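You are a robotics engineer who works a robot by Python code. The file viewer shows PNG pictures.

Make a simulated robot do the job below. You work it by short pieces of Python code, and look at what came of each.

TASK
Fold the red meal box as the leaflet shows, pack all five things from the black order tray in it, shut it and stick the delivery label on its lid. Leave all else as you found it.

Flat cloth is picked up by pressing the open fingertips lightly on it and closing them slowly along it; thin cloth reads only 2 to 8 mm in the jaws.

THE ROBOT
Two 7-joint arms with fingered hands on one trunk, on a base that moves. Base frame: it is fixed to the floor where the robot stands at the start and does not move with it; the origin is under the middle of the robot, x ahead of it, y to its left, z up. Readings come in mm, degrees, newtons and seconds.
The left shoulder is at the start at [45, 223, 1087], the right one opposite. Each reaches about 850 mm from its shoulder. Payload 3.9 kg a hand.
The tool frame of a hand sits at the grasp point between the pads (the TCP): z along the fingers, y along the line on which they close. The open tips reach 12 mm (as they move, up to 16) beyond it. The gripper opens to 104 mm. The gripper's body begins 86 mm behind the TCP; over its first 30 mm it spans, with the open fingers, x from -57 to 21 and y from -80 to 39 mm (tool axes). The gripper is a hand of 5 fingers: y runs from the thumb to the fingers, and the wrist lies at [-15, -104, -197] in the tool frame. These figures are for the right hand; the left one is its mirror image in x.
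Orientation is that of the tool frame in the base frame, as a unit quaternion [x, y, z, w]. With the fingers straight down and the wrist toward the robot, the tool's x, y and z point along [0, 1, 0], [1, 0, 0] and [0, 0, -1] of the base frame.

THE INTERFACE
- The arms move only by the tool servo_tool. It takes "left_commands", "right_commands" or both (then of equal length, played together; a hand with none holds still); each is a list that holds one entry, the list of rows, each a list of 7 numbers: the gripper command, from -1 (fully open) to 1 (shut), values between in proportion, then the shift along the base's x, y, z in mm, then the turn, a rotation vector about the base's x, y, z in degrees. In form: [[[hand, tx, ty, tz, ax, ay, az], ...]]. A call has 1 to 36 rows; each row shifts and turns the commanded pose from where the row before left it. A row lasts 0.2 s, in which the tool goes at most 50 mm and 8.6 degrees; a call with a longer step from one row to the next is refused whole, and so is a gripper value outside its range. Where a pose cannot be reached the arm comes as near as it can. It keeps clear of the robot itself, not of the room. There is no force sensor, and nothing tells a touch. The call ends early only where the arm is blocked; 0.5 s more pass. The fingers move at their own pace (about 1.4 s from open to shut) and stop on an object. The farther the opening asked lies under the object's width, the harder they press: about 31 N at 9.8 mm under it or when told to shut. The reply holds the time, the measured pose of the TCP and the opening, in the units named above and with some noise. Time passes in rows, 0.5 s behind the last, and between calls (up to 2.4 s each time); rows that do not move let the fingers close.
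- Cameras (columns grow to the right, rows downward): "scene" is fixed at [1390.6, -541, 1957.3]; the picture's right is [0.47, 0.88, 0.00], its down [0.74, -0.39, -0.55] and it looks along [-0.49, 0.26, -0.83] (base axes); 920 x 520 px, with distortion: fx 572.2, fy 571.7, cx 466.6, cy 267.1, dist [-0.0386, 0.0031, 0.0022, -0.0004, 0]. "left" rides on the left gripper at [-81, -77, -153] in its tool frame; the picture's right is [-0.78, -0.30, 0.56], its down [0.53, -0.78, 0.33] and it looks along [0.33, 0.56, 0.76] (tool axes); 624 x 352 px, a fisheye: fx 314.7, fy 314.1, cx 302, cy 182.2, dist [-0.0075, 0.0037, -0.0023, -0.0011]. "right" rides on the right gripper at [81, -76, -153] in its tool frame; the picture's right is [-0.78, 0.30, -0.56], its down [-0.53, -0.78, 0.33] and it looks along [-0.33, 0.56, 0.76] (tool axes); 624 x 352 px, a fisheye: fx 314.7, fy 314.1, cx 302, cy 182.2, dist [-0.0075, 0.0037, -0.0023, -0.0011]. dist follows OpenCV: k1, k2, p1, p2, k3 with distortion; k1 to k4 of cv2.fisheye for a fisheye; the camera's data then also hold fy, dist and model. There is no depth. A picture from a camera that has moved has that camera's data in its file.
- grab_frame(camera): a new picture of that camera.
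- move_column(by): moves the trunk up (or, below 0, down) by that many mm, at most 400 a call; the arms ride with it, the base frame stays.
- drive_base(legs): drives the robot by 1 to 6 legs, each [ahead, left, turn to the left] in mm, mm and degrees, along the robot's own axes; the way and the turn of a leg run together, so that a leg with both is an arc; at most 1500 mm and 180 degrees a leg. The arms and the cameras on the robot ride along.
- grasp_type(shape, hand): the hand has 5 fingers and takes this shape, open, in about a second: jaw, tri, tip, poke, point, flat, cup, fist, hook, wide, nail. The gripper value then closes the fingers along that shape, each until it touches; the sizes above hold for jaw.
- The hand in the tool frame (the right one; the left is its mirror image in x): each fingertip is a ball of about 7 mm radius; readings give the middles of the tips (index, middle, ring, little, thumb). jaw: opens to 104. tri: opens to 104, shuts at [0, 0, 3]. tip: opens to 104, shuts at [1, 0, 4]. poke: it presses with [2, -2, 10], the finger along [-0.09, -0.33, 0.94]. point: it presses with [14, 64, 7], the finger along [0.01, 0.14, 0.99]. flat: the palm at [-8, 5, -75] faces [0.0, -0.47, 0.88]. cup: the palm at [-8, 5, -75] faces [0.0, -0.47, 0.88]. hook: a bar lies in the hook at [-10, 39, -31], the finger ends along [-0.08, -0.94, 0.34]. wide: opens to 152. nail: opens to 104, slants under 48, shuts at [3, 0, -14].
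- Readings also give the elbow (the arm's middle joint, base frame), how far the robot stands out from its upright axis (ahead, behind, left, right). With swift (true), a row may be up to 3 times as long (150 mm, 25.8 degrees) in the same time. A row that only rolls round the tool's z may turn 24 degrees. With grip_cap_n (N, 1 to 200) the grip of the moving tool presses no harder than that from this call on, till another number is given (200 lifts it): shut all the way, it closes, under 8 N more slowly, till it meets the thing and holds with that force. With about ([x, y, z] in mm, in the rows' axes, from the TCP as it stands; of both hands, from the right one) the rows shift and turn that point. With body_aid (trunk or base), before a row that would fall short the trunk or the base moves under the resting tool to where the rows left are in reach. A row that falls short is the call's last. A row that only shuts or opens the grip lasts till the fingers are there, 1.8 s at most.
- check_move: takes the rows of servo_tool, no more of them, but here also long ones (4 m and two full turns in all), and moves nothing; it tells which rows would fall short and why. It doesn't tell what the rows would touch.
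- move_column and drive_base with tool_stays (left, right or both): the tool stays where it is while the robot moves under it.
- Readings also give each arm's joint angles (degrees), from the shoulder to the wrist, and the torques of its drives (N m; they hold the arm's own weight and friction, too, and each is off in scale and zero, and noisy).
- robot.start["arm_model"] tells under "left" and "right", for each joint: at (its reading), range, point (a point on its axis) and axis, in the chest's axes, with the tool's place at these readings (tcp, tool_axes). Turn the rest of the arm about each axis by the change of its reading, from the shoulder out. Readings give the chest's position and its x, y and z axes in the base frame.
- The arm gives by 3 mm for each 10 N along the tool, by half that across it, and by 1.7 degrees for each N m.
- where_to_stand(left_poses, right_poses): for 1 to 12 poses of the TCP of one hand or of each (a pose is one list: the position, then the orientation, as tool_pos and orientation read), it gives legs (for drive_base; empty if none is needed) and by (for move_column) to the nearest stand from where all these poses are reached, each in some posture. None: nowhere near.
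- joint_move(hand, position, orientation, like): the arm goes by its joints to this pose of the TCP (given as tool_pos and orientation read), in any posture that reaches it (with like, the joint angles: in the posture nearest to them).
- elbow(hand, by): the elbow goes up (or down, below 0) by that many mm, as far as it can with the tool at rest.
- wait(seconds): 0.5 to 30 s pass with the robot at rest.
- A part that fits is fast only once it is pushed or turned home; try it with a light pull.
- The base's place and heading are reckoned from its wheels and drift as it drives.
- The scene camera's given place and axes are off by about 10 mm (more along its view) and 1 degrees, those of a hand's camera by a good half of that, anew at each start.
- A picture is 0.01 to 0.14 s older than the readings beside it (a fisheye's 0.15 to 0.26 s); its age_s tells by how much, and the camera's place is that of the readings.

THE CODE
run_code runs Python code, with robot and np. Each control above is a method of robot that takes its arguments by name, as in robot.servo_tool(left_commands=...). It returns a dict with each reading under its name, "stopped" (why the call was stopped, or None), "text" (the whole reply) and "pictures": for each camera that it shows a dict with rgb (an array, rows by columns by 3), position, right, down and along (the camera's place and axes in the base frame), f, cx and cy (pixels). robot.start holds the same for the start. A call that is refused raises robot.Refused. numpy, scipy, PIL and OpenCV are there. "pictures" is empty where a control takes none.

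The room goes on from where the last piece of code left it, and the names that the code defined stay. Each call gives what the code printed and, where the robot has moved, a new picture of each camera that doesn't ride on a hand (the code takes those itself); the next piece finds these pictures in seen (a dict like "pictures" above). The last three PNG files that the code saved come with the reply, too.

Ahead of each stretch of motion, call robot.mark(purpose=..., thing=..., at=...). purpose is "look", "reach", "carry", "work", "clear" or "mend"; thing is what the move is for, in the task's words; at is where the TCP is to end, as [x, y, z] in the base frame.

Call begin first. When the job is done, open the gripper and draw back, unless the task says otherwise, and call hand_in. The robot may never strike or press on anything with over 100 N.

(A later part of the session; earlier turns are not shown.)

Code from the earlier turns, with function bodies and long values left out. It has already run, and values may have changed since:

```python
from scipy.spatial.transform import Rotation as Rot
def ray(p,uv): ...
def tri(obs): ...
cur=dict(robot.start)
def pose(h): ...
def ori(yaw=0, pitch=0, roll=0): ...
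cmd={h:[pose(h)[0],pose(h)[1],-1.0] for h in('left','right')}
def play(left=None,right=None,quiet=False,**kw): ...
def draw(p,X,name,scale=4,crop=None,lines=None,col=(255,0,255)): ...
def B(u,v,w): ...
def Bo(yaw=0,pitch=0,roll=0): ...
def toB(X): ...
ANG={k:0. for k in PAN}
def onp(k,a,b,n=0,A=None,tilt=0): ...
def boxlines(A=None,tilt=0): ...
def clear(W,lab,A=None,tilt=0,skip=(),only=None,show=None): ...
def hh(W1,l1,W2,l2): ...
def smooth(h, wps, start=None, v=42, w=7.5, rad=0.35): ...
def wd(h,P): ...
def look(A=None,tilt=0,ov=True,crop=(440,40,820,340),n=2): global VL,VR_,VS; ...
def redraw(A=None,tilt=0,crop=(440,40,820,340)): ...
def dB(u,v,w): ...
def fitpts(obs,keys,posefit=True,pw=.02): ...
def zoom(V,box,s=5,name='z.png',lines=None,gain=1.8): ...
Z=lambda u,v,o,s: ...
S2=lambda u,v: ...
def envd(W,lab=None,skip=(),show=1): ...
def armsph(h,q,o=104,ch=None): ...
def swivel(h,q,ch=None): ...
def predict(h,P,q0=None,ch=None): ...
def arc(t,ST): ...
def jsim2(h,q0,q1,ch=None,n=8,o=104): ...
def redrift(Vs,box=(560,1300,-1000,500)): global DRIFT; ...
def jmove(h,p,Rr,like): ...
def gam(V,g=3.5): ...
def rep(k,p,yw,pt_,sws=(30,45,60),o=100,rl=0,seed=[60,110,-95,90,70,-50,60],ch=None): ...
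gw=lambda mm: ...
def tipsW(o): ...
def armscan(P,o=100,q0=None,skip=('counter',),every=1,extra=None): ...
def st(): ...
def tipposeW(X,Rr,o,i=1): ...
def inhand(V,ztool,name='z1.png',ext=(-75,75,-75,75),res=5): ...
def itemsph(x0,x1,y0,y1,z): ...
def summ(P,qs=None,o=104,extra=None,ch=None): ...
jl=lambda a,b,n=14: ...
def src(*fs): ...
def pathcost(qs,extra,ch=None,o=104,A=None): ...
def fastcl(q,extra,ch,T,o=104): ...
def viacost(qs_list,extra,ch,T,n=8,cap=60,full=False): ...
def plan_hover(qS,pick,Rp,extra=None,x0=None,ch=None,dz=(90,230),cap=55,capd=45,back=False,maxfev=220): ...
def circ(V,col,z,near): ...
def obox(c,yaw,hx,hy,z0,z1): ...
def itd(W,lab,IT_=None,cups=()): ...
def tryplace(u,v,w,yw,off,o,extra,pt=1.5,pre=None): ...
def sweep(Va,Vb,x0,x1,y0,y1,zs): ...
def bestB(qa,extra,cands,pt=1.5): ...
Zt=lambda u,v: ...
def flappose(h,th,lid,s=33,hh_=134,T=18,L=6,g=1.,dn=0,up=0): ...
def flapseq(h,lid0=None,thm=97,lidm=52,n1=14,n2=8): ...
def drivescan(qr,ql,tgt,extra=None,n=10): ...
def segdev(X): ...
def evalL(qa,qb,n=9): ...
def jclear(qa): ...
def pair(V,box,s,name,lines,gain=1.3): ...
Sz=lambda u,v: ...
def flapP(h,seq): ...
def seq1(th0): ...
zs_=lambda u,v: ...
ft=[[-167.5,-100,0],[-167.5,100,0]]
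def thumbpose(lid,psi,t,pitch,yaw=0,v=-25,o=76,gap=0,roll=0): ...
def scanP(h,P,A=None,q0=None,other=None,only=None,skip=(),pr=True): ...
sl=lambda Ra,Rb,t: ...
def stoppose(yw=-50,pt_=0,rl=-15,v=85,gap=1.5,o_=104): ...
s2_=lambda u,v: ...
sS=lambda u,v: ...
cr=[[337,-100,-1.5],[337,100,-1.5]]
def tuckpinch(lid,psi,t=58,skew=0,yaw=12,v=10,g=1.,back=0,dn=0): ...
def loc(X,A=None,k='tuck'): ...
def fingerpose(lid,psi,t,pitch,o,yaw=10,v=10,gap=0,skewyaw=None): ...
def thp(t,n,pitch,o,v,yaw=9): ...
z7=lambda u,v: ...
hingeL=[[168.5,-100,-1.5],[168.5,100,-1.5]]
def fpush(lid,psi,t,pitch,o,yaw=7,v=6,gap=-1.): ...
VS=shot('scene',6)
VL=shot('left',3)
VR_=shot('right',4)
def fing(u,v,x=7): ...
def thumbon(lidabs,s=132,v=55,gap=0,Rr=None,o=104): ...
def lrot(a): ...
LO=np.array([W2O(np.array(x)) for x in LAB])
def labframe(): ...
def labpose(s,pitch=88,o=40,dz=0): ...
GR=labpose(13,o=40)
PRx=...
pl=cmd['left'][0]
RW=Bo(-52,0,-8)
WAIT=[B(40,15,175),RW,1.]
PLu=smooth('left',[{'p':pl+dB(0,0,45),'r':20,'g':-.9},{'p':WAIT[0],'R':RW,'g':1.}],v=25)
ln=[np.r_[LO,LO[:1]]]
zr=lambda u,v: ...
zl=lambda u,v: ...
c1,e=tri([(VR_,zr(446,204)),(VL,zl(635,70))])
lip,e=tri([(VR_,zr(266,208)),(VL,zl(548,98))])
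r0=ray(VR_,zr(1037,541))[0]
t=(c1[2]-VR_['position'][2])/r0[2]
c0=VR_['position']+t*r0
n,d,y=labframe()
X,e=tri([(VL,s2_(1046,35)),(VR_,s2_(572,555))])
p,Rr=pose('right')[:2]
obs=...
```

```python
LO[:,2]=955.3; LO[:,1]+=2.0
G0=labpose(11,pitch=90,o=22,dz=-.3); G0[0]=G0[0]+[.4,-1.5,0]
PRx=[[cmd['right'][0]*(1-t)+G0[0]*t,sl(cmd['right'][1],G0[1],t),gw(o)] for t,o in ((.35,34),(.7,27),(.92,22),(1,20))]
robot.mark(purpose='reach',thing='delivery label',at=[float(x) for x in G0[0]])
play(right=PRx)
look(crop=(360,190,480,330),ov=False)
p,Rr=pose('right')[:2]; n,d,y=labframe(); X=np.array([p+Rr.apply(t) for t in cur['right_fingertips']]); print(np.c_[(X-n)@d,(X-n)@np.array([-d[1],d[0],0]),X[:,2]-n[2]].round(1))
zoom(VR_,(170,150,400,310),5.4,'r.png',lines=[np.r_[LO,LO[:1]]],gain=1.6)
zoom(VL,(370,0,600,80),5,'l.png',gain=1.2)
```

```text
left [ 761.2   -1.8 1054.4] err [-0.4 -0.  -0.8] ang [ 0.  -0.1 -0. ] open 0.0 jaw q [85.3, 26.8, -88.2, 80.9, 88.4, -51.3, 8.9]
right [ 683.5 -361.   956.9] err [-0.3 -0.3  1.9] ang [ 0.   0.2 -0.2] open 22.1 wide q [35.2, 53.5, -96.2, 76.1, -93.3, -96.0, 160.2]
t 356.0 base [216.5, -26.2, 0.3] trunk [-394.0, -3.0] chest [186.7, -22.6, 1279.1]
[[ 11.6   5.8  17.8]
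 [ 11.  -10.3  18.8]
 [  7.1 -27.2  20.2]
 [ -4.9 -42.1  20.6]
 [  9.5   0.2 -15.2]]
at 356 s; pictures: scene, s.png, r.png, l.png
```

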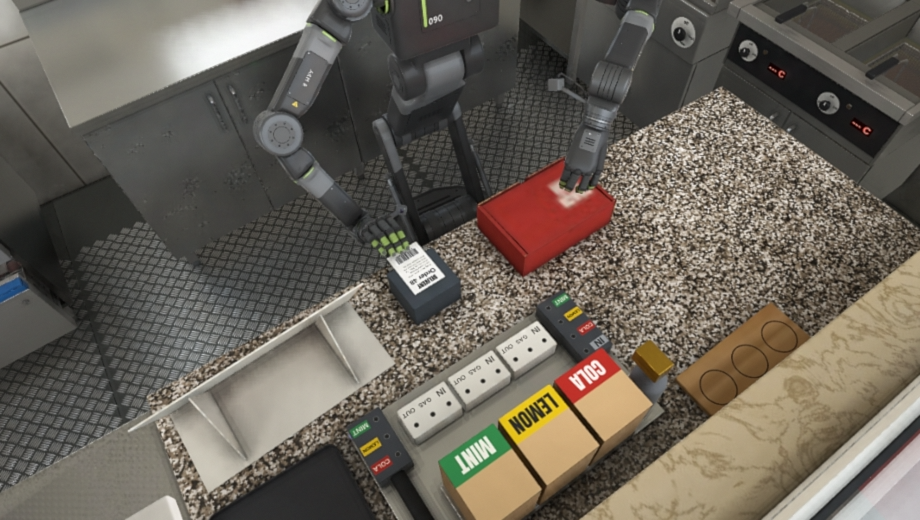

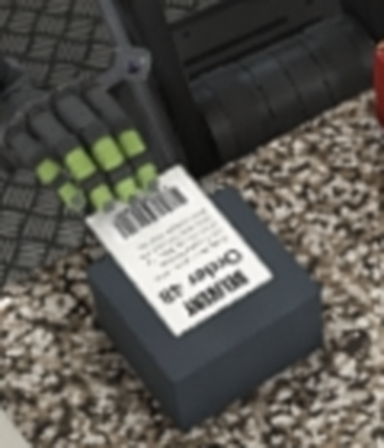

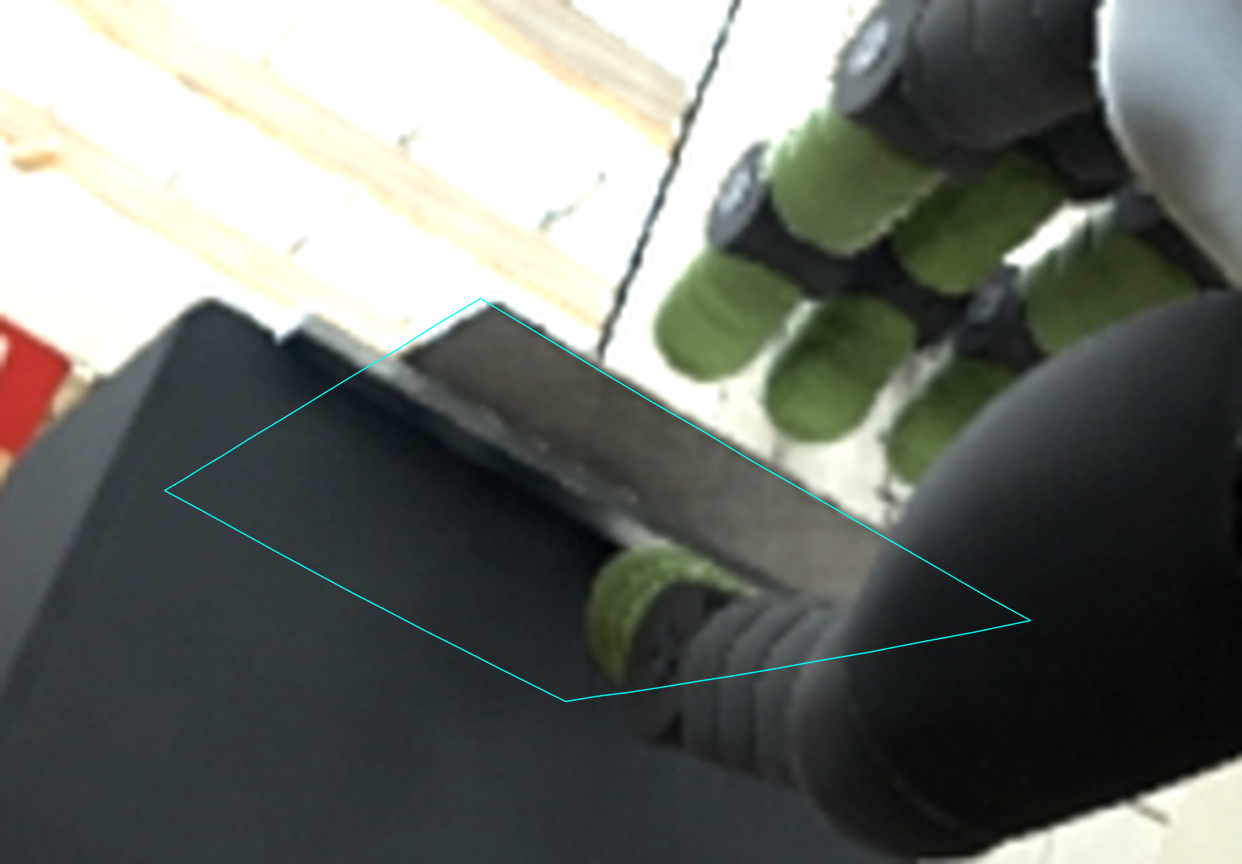

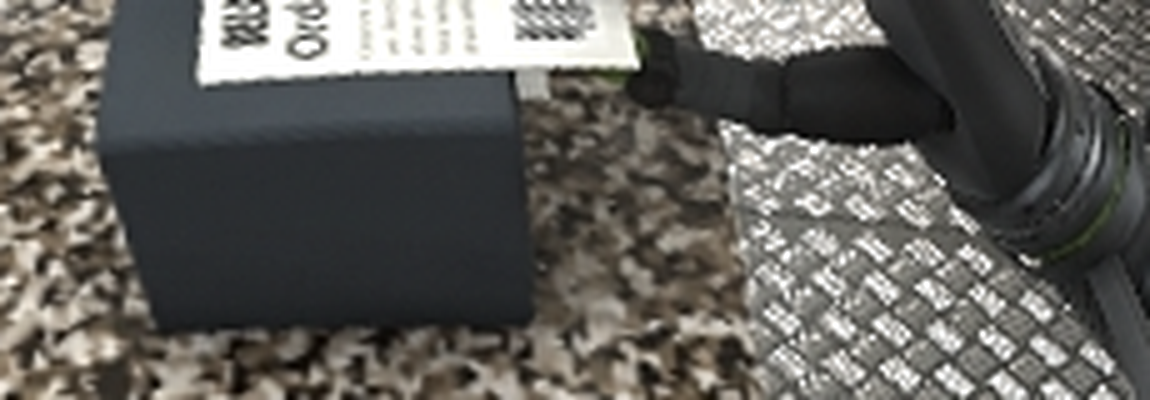

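```python
G1=[G0[0]+[0,0,-.8],G0[1],1.]
play(right=[G1,G1,G1],grip_cap_n=12)
look(crop=(360,190,480,330),ov=False)
p,Rr=pose('right')[:2]; n,d,y=labframe(); X=np.array([p+Rr.apply(t) for t in cur['right_fingertips']]); print(np.c_[(X-n)@d,(X-n)@np.array([-d[1],d[0],0]),X[:,2]-n[2]].round(1))
zoom(VR_,(170,150,400,310),5.4,'r.png',lines=[np.r_[LO,LO[:1]]],gain=1.6)
zoom(VL,(370,0,600,80),5,'l.png',gain=1.2)
zoom(VS,(360,210,480,335),7,'s.png',lines=[np.r_[LO,LO[:1]]],gain=1.0)
```

```text
left [ 761.    -1.9 1054.4] err [-0.6 -0.1 -0.8] ang [ 0.  -0.1 -0. ] open 0.0 jaw q [85.3, 26.8, -88.2, 80.9, 88.4, -51.3, 8.9]
right [ 683.6 -361.4  956.9] err [-0.2 -0.7  2.7] ang [-0.1  0.2 -0.1] open 0.3 wide q [35.2, 53.5, -96.2, 76.0, -93.4, -96.0, 160.2]
t 357.7 base [216.5, -26.2, 0.3] trunk [-394.0, -3.0] chest [186.6, -22.5, 1279.1]
[[ 11.9   5.7   6.3]
 [ 11.3 -10.9   7.1]
 [  8.4 -27.3   6. ]
 [ -4.7 -43.3   3.7]
 [  9.8  -1.1  -4. ]]
at 358 s; pictures: scene, r.png, l.png, s.png
```

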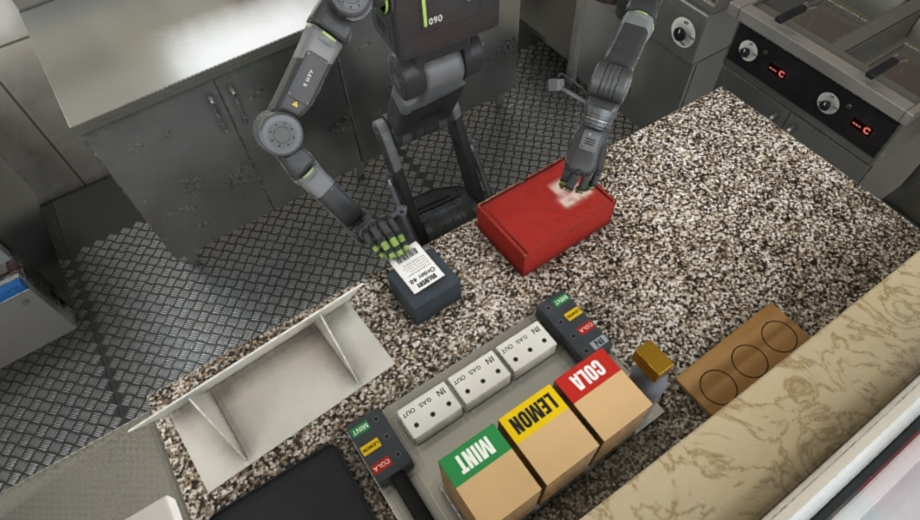

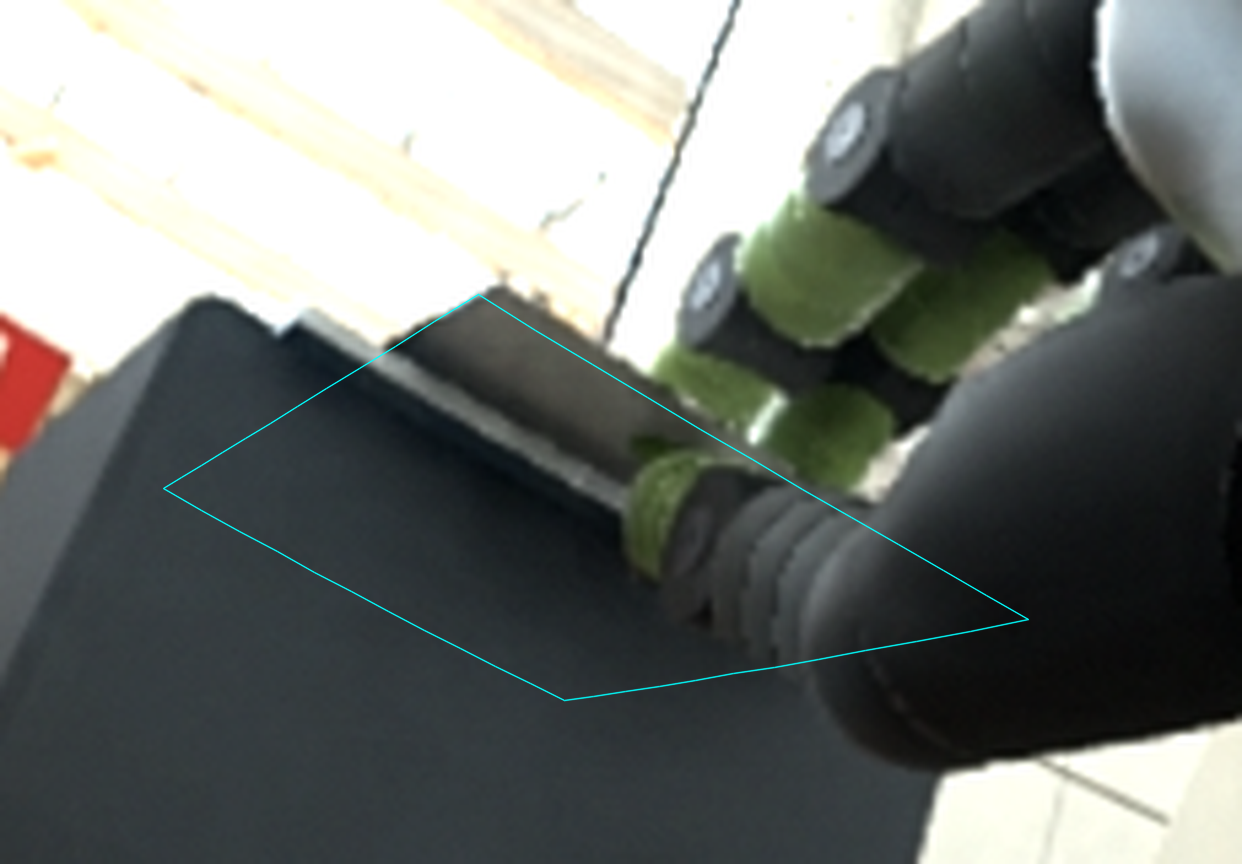

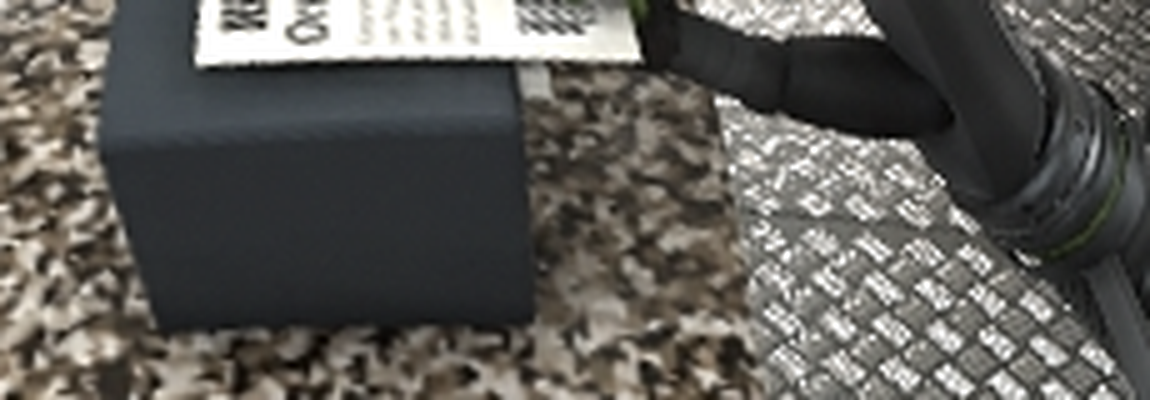

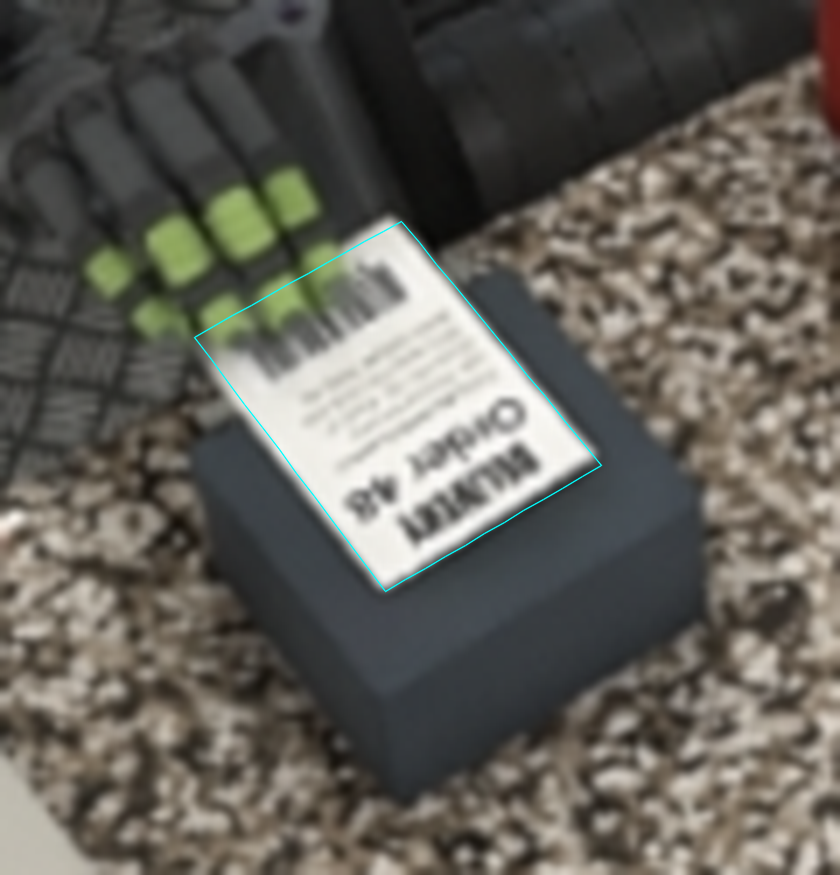

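```python
LH=np.array([[-38,0,-7.5],[38,0,-7.5],[38,3,106.5],[-38,3,106.5]],float)
def lidw(u): return 85-(84.6-u)*4.4/168.4
def place(tau,h=0,u=57,v=-18,g=1.):
    Rr=Bo(0,90-tau); far=(LH[2]+LH[3])/2; return [B(u,v,lidw(u)+h)-Rr.apply(far),Rr,g]
for tau in (14,17,20,23,26):
    b=place(tau); q=predict('right',[b],q0=[33,28,-90,105,-70,-88,100])[0]
    print(tau,toB(b[0]).round(),q.round(),[clear(*armsph('right',q,o),only=['lid','front'],show=2) for o in (0,16)],envd(*armsph('right',q,0),skip=['crate']))
print(cur['left_fingertips'])
TAU=21
H0=place(TAU,20)
pg=cmd['right'][0]
PRx=smooth('right',[{'p':pg+[-6,0,40],'R':ori(6.3,85),'r':25},{'p':np.array([pg[0]-10,pg[1]+70,1030.]),'R':ori(6.3,80),'r':40},{'p':H0[0]+dB(0,-70,12),'R':Bo(0,71),'r':40},{'p':H0[0],'R':H0[1]}],v=36)
Wl,ll=armsph('left',cur['left_joint angles'],0)
qs=predict('right',PRx)
for b,q in zip(PRx,qs):
    Lw=b[0]+b[1].apply(LH); Wr,lr=armsph('right',q,0)
    print(toB(b[0]).round(),q.round().astype(int).tolist(),'far',toB(Lw[2]).round(),'z',Lw[:,2].min().round(),clear(Wr,lr,only=['lid','front','sideR']),envd(Wr,lr,skip=['crate']),hh(Wl,ll,Wr,lr))
```

```text
14 [-47. -18. 107.] [ 37.  24. -92.  96. -79. -83. 111.] [[(-6.5, 'thumb', 'front'), (-2.5, 'thumb', 'lid')], [(-9.4, 'thumb', 'front'), (-6.1, 'thumb', 'lid')]] (66, 'counter', 'thumb')
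17 [-46. -18. 113.] [ 38.  25. -92.  99. -75. -81. 108.] [[(-0.2, 'thumb', 'front'), (4.6, 'thumb', 'lid')], [(-3.5, 'thumb', 'front'), (0.5, 'thumb', 'lid')]] (76, 'counter', 'thumb')
20 [-44. -18. 118.] [ 38.  26. -91. 102. -71. -80. 105.] [[(7.2, 'thumb', 'front'), (12.0, 'thumb', 'lid')], [(3.6, 'thumb', 'front'), (7.7, 'thumb', 'lid')]] (85, 'counter', 'thumb')
23 [-42. -18. 123.] [ 39.  27. -89. 105. -66. -79. 102.] [[(14.8, 'thumb', 'front'), (19.1, 'thumb', 'lid')], [(11.0, 'thumb', 'front'), (15.0, 'thumb', 'lid')]] (94, 'counter', 'thumb')
26 [-40. -18. 128.] [ 40.  27. -88. 108. -62. -78.  99.] [[(21.9, 'thumb', 'front'), (26.4, 'thumb', 'lid')], [(18.6, 'thumb', 'front'), (22.4, 'thumb', 'lid')]] (102, 'counter', 'thumb')
[[-6.3, 4.7, 4.0], [7.9, 2.1, 2.7], [28.2, 3.5, -0.4], [42.3, 6.2, -11.9], [0.4, 0.3, 1.3]]
[ -87. -334.  107.] [38, 60, -96, 88, -92, -90, 156] far [  20. -296.  102.] z 982.0 (182.6, 'cam', 'front') (30, 'disp', 'tip4') (334.7, 'f0', 'f0')
[ -87. -309.  128.] [39, 63, -96, 98, -90, -86, 149] far [  20. -272.  118.] z 998.0 (168.1, 'thumb', 'sideR') (48, 'disp', 'thumb') (307.5, 'f0', 'f0')
[ -84. -279.  141.] [40, 63, -96, 104, -87, -83, 142] far [  21. -241.  128.] z 1008.0 (141.0, 'thumb', 'sideR') (59, 'disp', 'thumb') (277.0, 'f0', 'tip0')
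[ -79. -247.  149.] [41, 61, -95, 109, -84, -81, 135] far [  26. -209.  132.] z 1012.0 (112.4, 'thumb', 'sideR') (72, 'disp', 'thumb') (245.5, 'f0', 'tip0')
[ -72. -214.  150.] [42, 57, -95, 111, -81, -80, 129] far [  32. -177.  130.] z 1010.0 (83.2, 'thumb', 'sideR') (90, 'disp', 'tip2') (214.5, 'f0', 'tip0')
[ -65. -182.  151.] [42, 53, -94, 112, -78, -79, 123] far [  39. -144.  127.] z 1008.0 (56.5, 'thumb', 'sideR') (103, 'disp', 'tip3') (183.7, 'f0', 'tip0')
[ -58. -149.  151.] [42, 48, -93, 112, -74, -79, 118] far [  46. -111.  125.] z 1005.0 (38.5, 'thumb', 'sideR') (113, 'counter', 'thumb') (153.2, 'f0', 'tip0')
[ -50. -117.  151.] [43, 43, -93, 112, -71, -79, 113] far [ 52. -79. 122.] z 1002.0 (37.4, 'thumb', 'front') (115, 'counter', 'thumb') (122.9, 'f0', 'tip0')
[-45. -84. 150.] [43, 38, -92, 111, -69, -79, 108] far [ 57. -46. 118.] z 998.0 (35.6, 'thumb', 'front') (115, 'counter', 'thumb') (95.0, 'tip0', 'tip0')
[-44. -51. 145.] [43, 33, -92, 109, -67, -80, 105] far [ 58. -13. 112.] z 992.0 (32.2, 'thumb', 'front') (112, 'counter', 'thumb') (73.3, 'tip0', 'tip0')
[-44. -18. 140.] [42, 27, -92, 107, -66, -82, 102] far [ 57.  20. 104.] z 984.0 (28.0, 'thumb', 'front') (108, 'counter', 'thumb') (62.5, 'tip0', 'tip0')
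at 358 s; pictures: none, as the robot has not moved
```

```python
robot.mark(purpose='carry',thing='delivery label',at=[float(x) for x in place(TAU)[0]])
play(right=PRx)
look(crop=(450,130,640,300),ov=False)
p,Rr=pose('right')[:2]; Lw=p+Rr.apply(LH); print(np.array([toB(x) for x in Lw]).round(1))
ln=[np.r_[Lw,Lw[:1]]]
draw(VL,None,'l.png',2,lines=ln); draw(VR_,None,'r.png',2,lines=ln); draw(VS,None,'s.png',5,(450,130,640,300),lines=ln)
```

```text
left [ 761.6    0.3 1055.3] err [-0.   2.1  0.1] ang [ 0.  -0.1 -0. ] open 0.0 jaw q [85.3, 26.8, -88.2, 80.9, 88.3, -51.3, 8.9]
right [ 684.7  -39.  1021.9] err [-1.3  0.5  2.1] ang [ 0.1 -0.4 -0.1] open 0.3 wide q [41.7, 27.2, -92.0, 107.6, -66.6, -82.2, 101.3]
t 360.9 base [216.5, -26.2, 0.3] trunk [-394.0, -3.0] chest [186.8, -20.6, 1278.3]
[[-51.8 -55.3 144.3]
 [-51.7  20.7 144.4]
 [ 56.   20.5 107.1]
 [ 55.9 -55.5 107. ]]
at 361 s; pictures: scene, l.png, r.png, s.png
```

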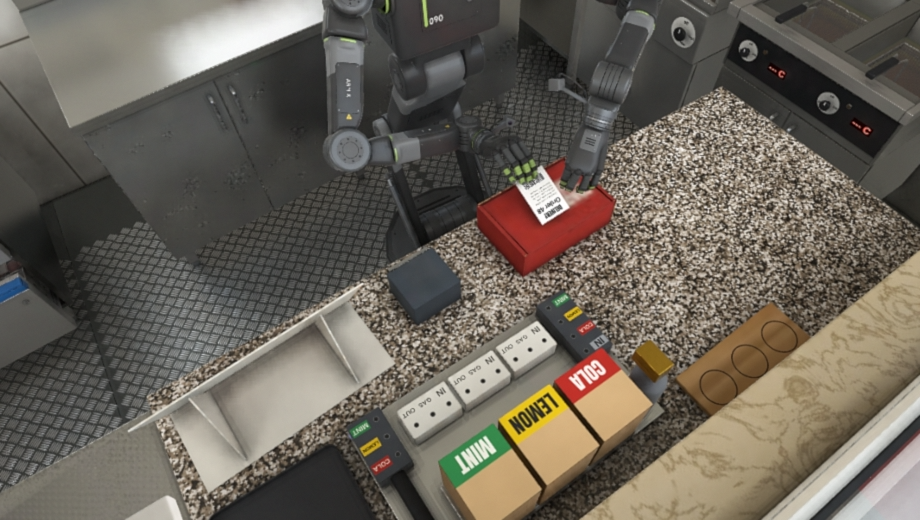

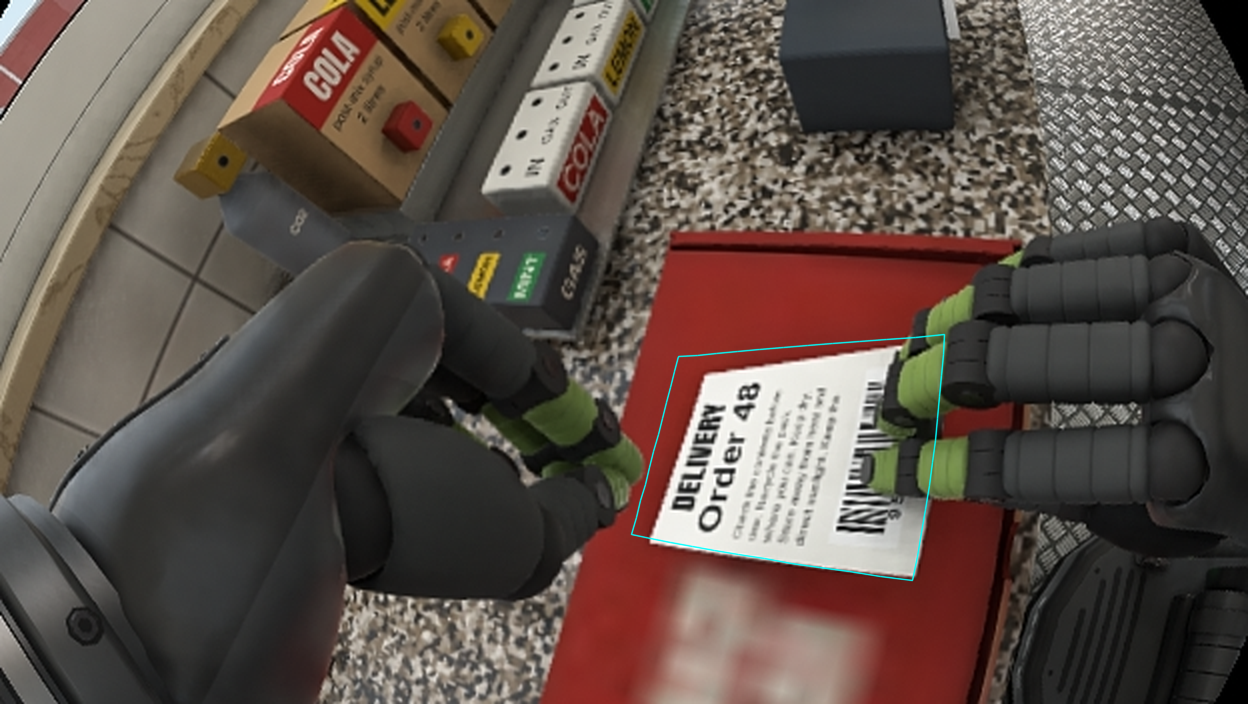

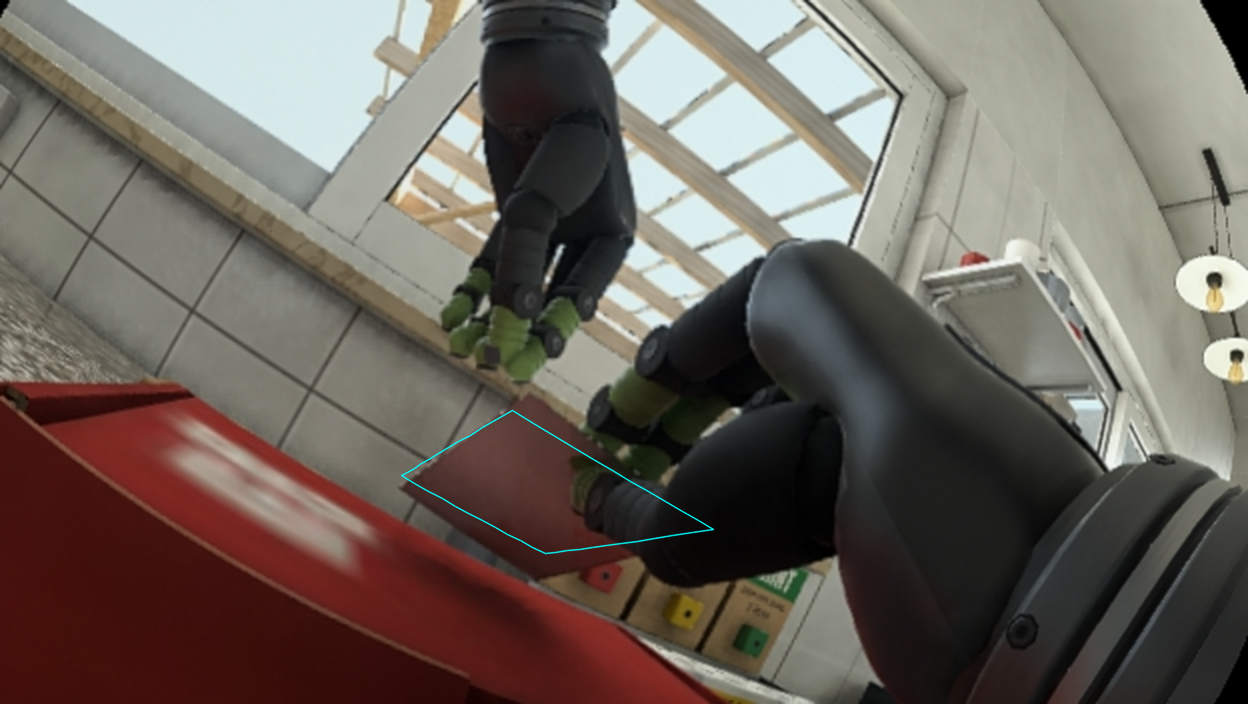

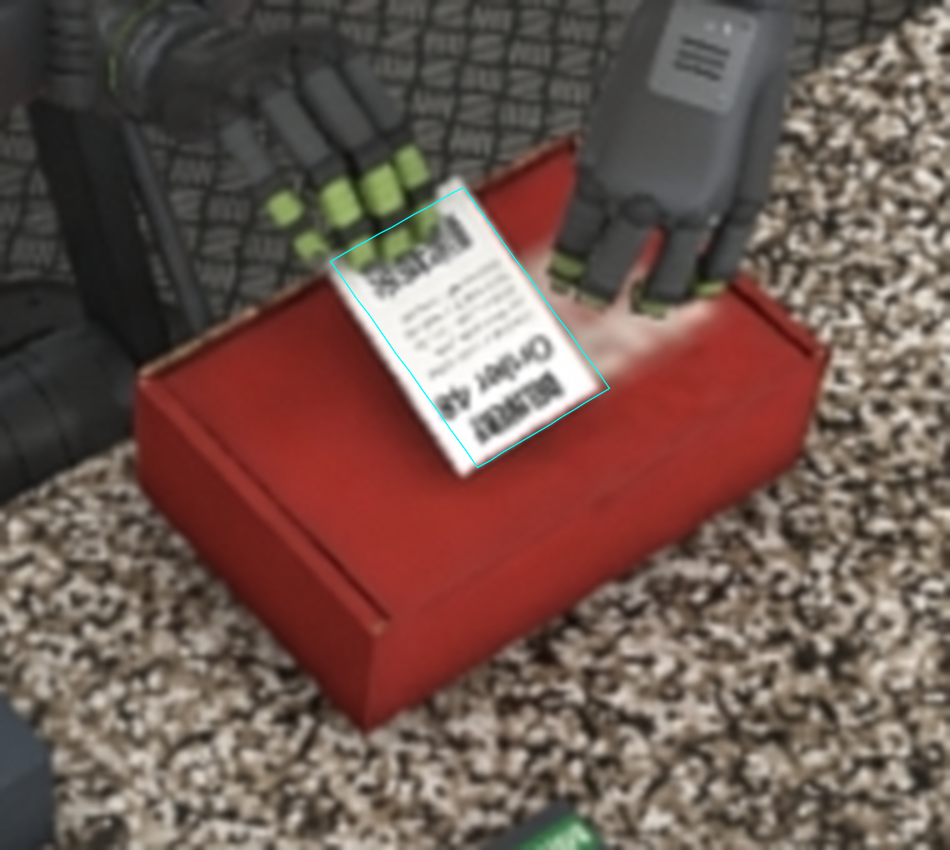

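```python
s5=lambda u,v: Z(u,v,(450,130),5)
fl,e1=tri([(VL,s2_(650,541)),(VR_,s2_(399,487))]); fr,e2=tri([(VL,s2_(704,375)),(VR_,s2_(535,579))]); nl,e3=tri([(VL,s2_(912,578)),(VR_,s2_(527,392))])
for x,e in ((fl,e1),(fr,e2),(nl,e3)): print(toB(x).round(1),e, Rr.inv().apply(x-p).round(1))
print(np.linalg.norm(fl-fr),np.linalg.norm(fl-nl))
print(cur['left_fingertips'])
pl_,Rl_=pose('left')[:2]
X,e=tri([(VL,s2_(622,462)),(VR_,s2_(524,362))]); print('left index seen',toB(X),e,'read',toB(pl_+Rl_.apply(cur['left_fingertips'][0])))
```

```text
[ 49.2  20.6 102.9] [0.7 0.7] [ 38.   -3.3 101.6]
[ 47.4 -53.2  94.7] [0.4 0.4] [-35.7 -11.5 102.8]
[-51.7  20.1 150.6] [0.6 0.6] [37.4  5.9 -9.7]
74.23836720175906 111.60907384638554
[[-6.3, 4.7, 4.0], [7.9, 2.1, 2.7], [28.2, 3.5, -0.4], [42.3, 6.2, -11.9], [0.4, 0.3, 1.3]]
left index seen [ 32.3   4.4 173.5] [0.7 0.7] read [ 33.5   5.1 172. ]
at 361 s; pictures: none, as the robot has not moved
```

```python
p,Rr=pose('right')[:2]
h=[Rr.inv().apply(x-p) for x in (fl,fr,nl)]; LH=np.array([h[2]+h[1]-h[0],h[2],h[0],h[1]])
ex=(LH[2]-LH[3]); ex/=np.linalg.norm(ex); ez=LH[2]-LH[1]; ez-=ex*(ez@ex); ez/=np.linalg.norm(ez); RLH=Rot.from_matrix(np.array([ex,np.cross(ez,ex),ez]).T)
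def place(tau,h=0,u=56,v=-18,g=1.):
    R2=Bo(0,90-tau)*RLH.inv(); far=(LH[2]+LH[3])/2; return [B(u,v,lidw(u)+h)-R2.apply(far),R2,g]
for tau in (20,22,24):
    b=place(tau); q=predict('right',[b])[0]
    print(tau,toB(b[0]).round(),q.round(),[clear(*armsph('right',q,o),only=['lid','front'],show=2) for o in (0,16)])
TAU=22
bp=place(TAU); Lw=bp[0]+bp[1].apply(LH); nrm=np.cross(Lw[3]-Lw[0],Lw[1]-Lw[0]); nrm/=np.linalg.norm(nrm); print(nrm)
TLf=np.array(cur['left_fingertips'])
def lpress(u,v,plane=None,pen=0,Rr=None):
    Rr=Rr or RW; P=B(u,v,150)-Rr.apply(TLf[0]); X=P+Rr.apply(TLf)
    n,o=plane if plane is not None else (np.array([0,0,1.]),B(u,v,lidw(u)))
    d=((X-o)@n-7)/n[2]; return [P-[0,0,d.min()+pen],Rr,1.],d-d.min()
LP,dd=lpress(41,-22,(nrm,Lw[2]),1.5); print(toB(LP[0]),dd); print(np.array([toB(x) for x in LP[0]+RW.apply(TLf)]).round(1))
ql=predict('left',[LP])[0]; qr=predict('right',[bp])[0]
print(ql.round(),hh(*armsph('left',ql,0),*armsph('right',qr,16)),clear(*armsph('left',ql,0),only=['lid'],show=3))
```

```text
20 [-41. -17. 118.] [ 42.  26. -95.  99. -74. -81. 105.] [[(2.2, 'thumb', 'front'), (7.3, 'thumb', 'lid')], [(-0.7, 'thumb', 'front'), (3.6, 'thumb', 'lid')]]
22 [-39. -17. 122.] [ 42.  27. -95. 101. -72. -80. 103.] [[(6.1, 'thumb', 'front'), (12.1, 'thumb', 'lid')], [(3.9, 'thumb', 'front'), (8.3, 'thumb', 'lid')]]
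24 [-38. -17. 125.] [ 43.  27. -94. 103. -69. -79. 101.] [[(10.6, 'thumb', 'front'), (16.3, 'thumb', 'lid')], [(8.3, 'thumb', 'front'), (13.1, 'thumb', 'lid')]]
[0.4 0.  0.9]
[ 43.6 -14.1  99.4] [ 0.   3.3 10.5 25.6  2.9]
[[ 41.  -22.   96.4]
 [ 50.8 -11.3  95.7]
 [ 68.   -0.   95.9]
 [ 82.    7.2 105.3]
 [ 43.9 -14.3  98.1]]
[ 79.  20. -91.  72.  86. -45.   6.] (44.8, 'thumb', 'tip0') [(3.2, 'tip1', 'lid'), (4.6, 'tip2', 'lid'), (5.9, 'tip0', 'lid')]
at 361 s; pictures: none, as the robot has not moved
```

```python
TAU=23
bp=place(TAU); Lw=bp[0]+bp[1].apply(LH); nrm=np.cross(Lw[3]-Lw[0],Lw[1]-Lw[0]); nrm/=np.linalg.norm(nrm)
LP,dd=lpress(41,-22,(nrm,Lw[2]),1.5)
bc=[bp[0]+[.5,0,-2.5],bp[1],1.]
a=cmd['right']; PRx=[[a[0]*(1-t)+bc[0]*t+[0,0,4*np.sin(np.pi*t)],sl(a[1],bc[1],t),1.] for t in (.3,.6,.85,1)]
a=cmd['left']; LPc=[LP[0]+[0,0,-1.],RW,1.]
PLx=[[a[0]*(1-s)+LPc[0]*s,RW,1.] for s in (.25,.55,.8,1,1,1)]
for b,t in zip(PLx,(.15,.42,.68,.86,.95,1)): b[0][2]=a[0][2]*(1-t)+LPc[0][2]*t
robot.mark(purpose='carry',thing='delivery label',at=[float(x) for x in bp[0]])
print(cur['left_joint torques'])
play(left=PLx,right=PRx); print(cur['left_joint torques'])
look(crop=(450,130,640,300),ov=False)
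ln=[np.r_[Lw,Lw[:1]]]
draw(VL,None,'l.png',2,lines=ln); draw(VR_,None,'r.png',2,lines=ln); draw(VS,None,'s.png',5,(450,130,640,300),lines=ln)
pl_,Rl_=pose('left')[:2]; print(np.array([toB(pl_+Rl_.apply(t)) for t in cur['left_fingertips']]).round(1))
```

```text
[12.41, -1.53, 10.57, 0.36, 0.19, 0.77, -0.04]
left [773.1 -25.7 980.6] err [1.  0.1 1.6] ang [-0.1 -0.1 -0. ] open 0.0 jaw q [79.1, 20.7, -91.3, 72.6, 85.8, -44.2, 6.4]
right [ 688.9  -38.2 1001.7] err [-2.3 -0.6  0.6] ang [ 0.1 -0.  -0. ] open 0.3 wide q [42.5, 27.1, -95.1, 102.5, -70.5, -80.5, 101.9]
t 362.4 base [216.5, -26.2, 0.3] trunk [-394.0, -3.0] chest [186.7, -20.8, 1278.3]
[10.39, -1.86, 7.92, 1.16, 0.11, 0.31, -0.11]
[[ 40.8 -21.5  98. ]
 [ 51.8 -11.4  96.6]
 [ 69.   -0.1  96.9]
 [ 83.    7.2 106.3]
 [ 44.9 -14.3  99.1]]
at 362 s; pictures: scene, l.png, r.png, s.png
```

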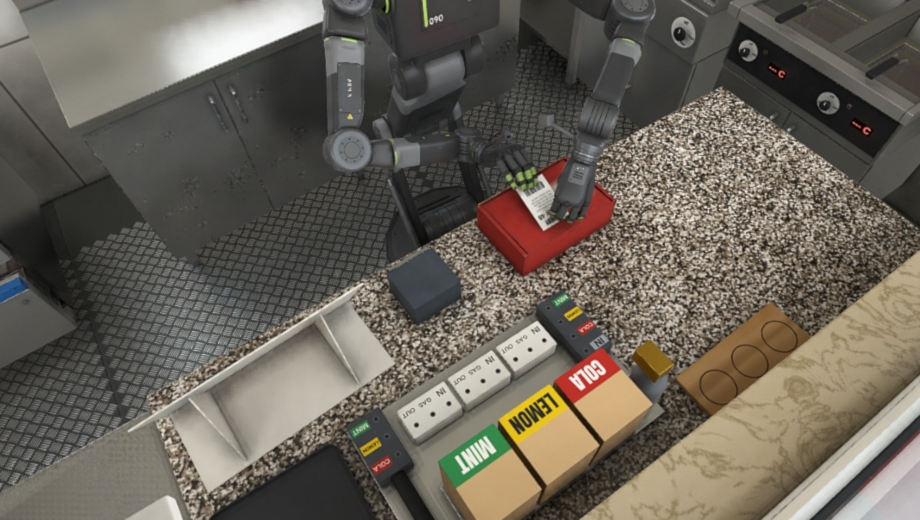

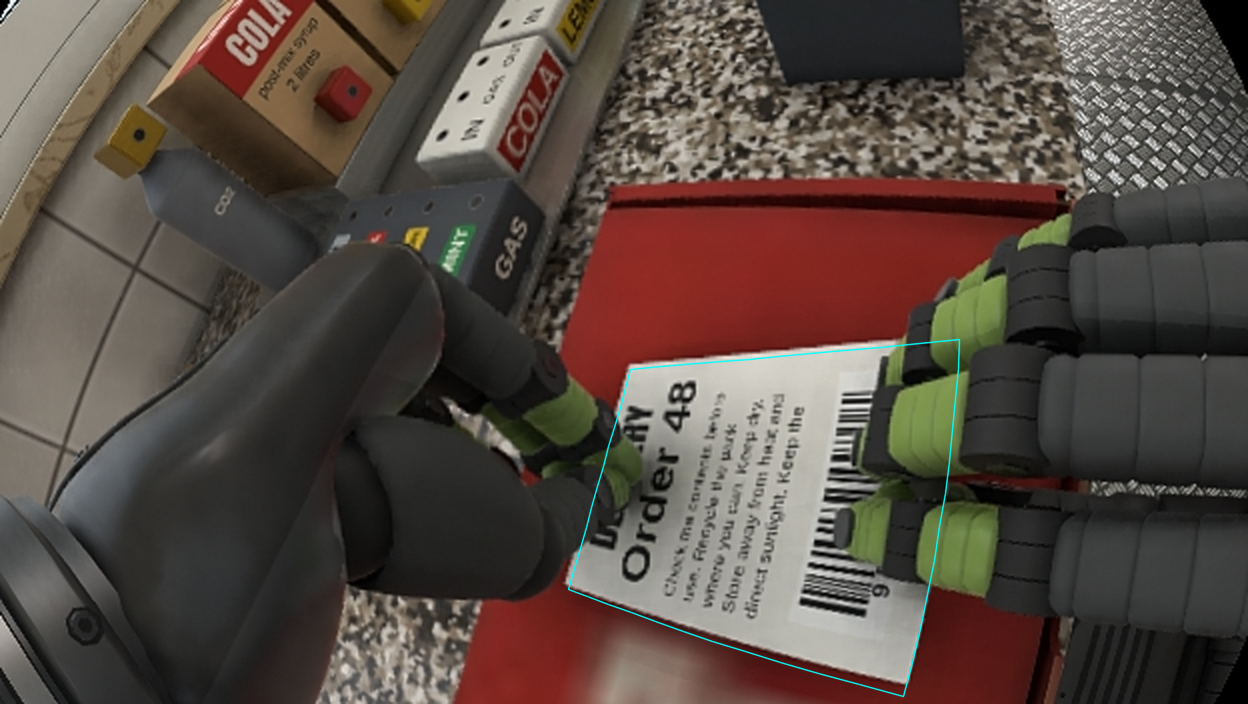

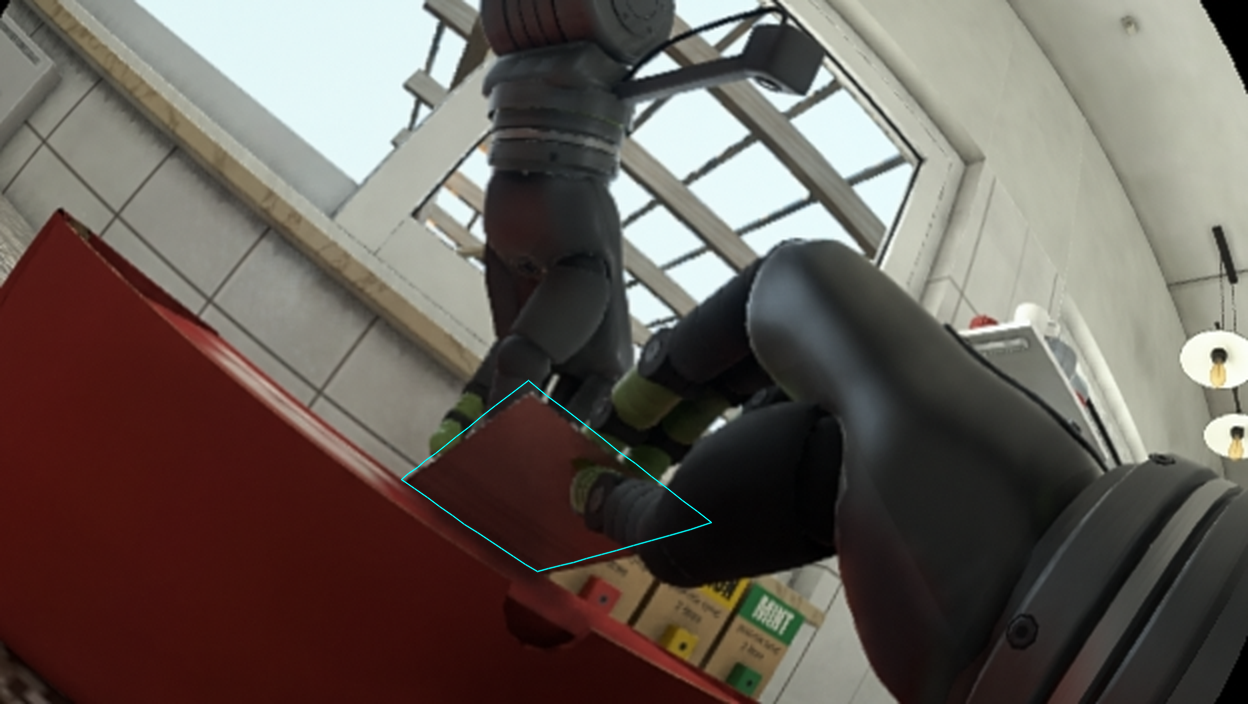

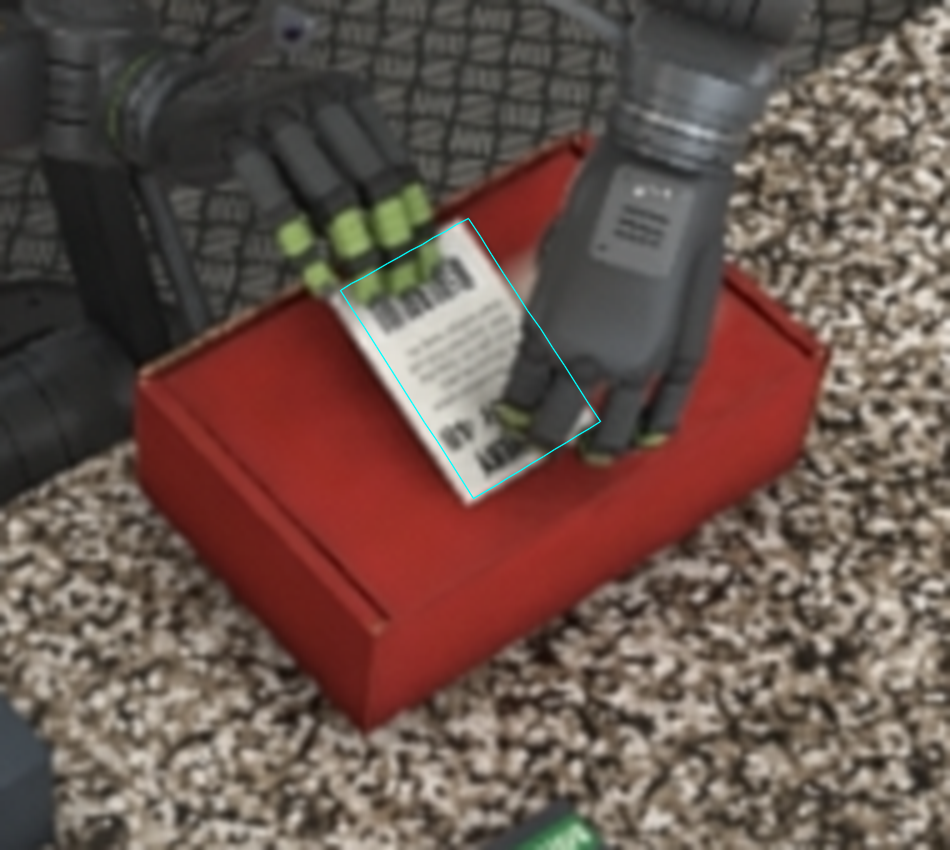

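```python
a=cmd['right']; l=cmd['left']
PRx=[[a[0]+dB(du,0,dw),a[1],gw(o)] for du,dw,o in ((0,0,12),(0,0,12),(-8,0,12),(-22,1,14),(-45,4,20),(-75,10,30),(-105,18,42))]
PLx=[[l[0]+[0,0,-d],l[1],1.] for d in (1,2,2.5,3.5,6,7.5,8.5)]
qs=predict('right',PRx)
print([clear(*armsph('right',q,o),only=['lid','front'])[0] for q,o in zip(qs,(12,12,12,14,20,30,42))],qs[-1].round(),wd('right',PRx[-1:]))
robot.mark(purpose='clear',thing='delivery label',at=[float(x) for x in PRx[-1][0]])
play(left=PLx,right=PRx,grip_cap_n=200); print(cur['left_joint torques'])
look(crop=(450,130,640,300),ov=False)
LT=np.array([B(-57,-56,lidw(-57)),B(-57,20,lidw(-57)),B(57,20,lidw(57)),B(57,-56,lidw(57))]); ln=[np.r_[LT,LT[:1]]]
draw(VL,None,'l.png',2,lines=ln); draw(VR_,None,'r.png',2); draw(VS,None,'s.png',5,(450,130,640,300))
pl_,Rl_=pose('left')[:2]; print(np.array([toB(pl_+Rl_.apply(t)) for t in cur['left_fingertips']]).round(1))
```

```text
[4.4, 4.4, 6.4, 9.8, 15.1, 30.4, 58.6] [  36.   31. -100.  118.  -79.  -90.   91.] [358]
left [772.7 -25.1 974.9] err [0.6 0.7 4.4] ang [ 0.1 -0.7 -0. ] open 0.0 jaw q [78.4, 20.5, -91.4, 72.2, 85.1, -43.6, 6.1]
right [ 587.4  -50.5 1020.6] err [ 0.5 -1.   1.5] ang [0.2 0.1 0. ] open 42.0 wide q [35.0, 31.5, -99.6, 118.5, -78.9, -88.8, 91.2]
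t 364.8 base [216.5, -26.2, 0.3] trunk [-394.0, -3.0] chest [186.4, -22.1, 1280.0]
[9.08, -1.05, 4.43, 0.53, -0.13, -0.26, -0.08]
[[ 41.8 -22.2  91.2]
 [ 51.9  -9.5  91.8]
 [ 67.1   0.2  91.6]
 [ 82.6   7.8 101.1]
 [ 44.6 -13.7  93.4]]
at 365 s; pictures: scene, l.png, r.png, s.png
```

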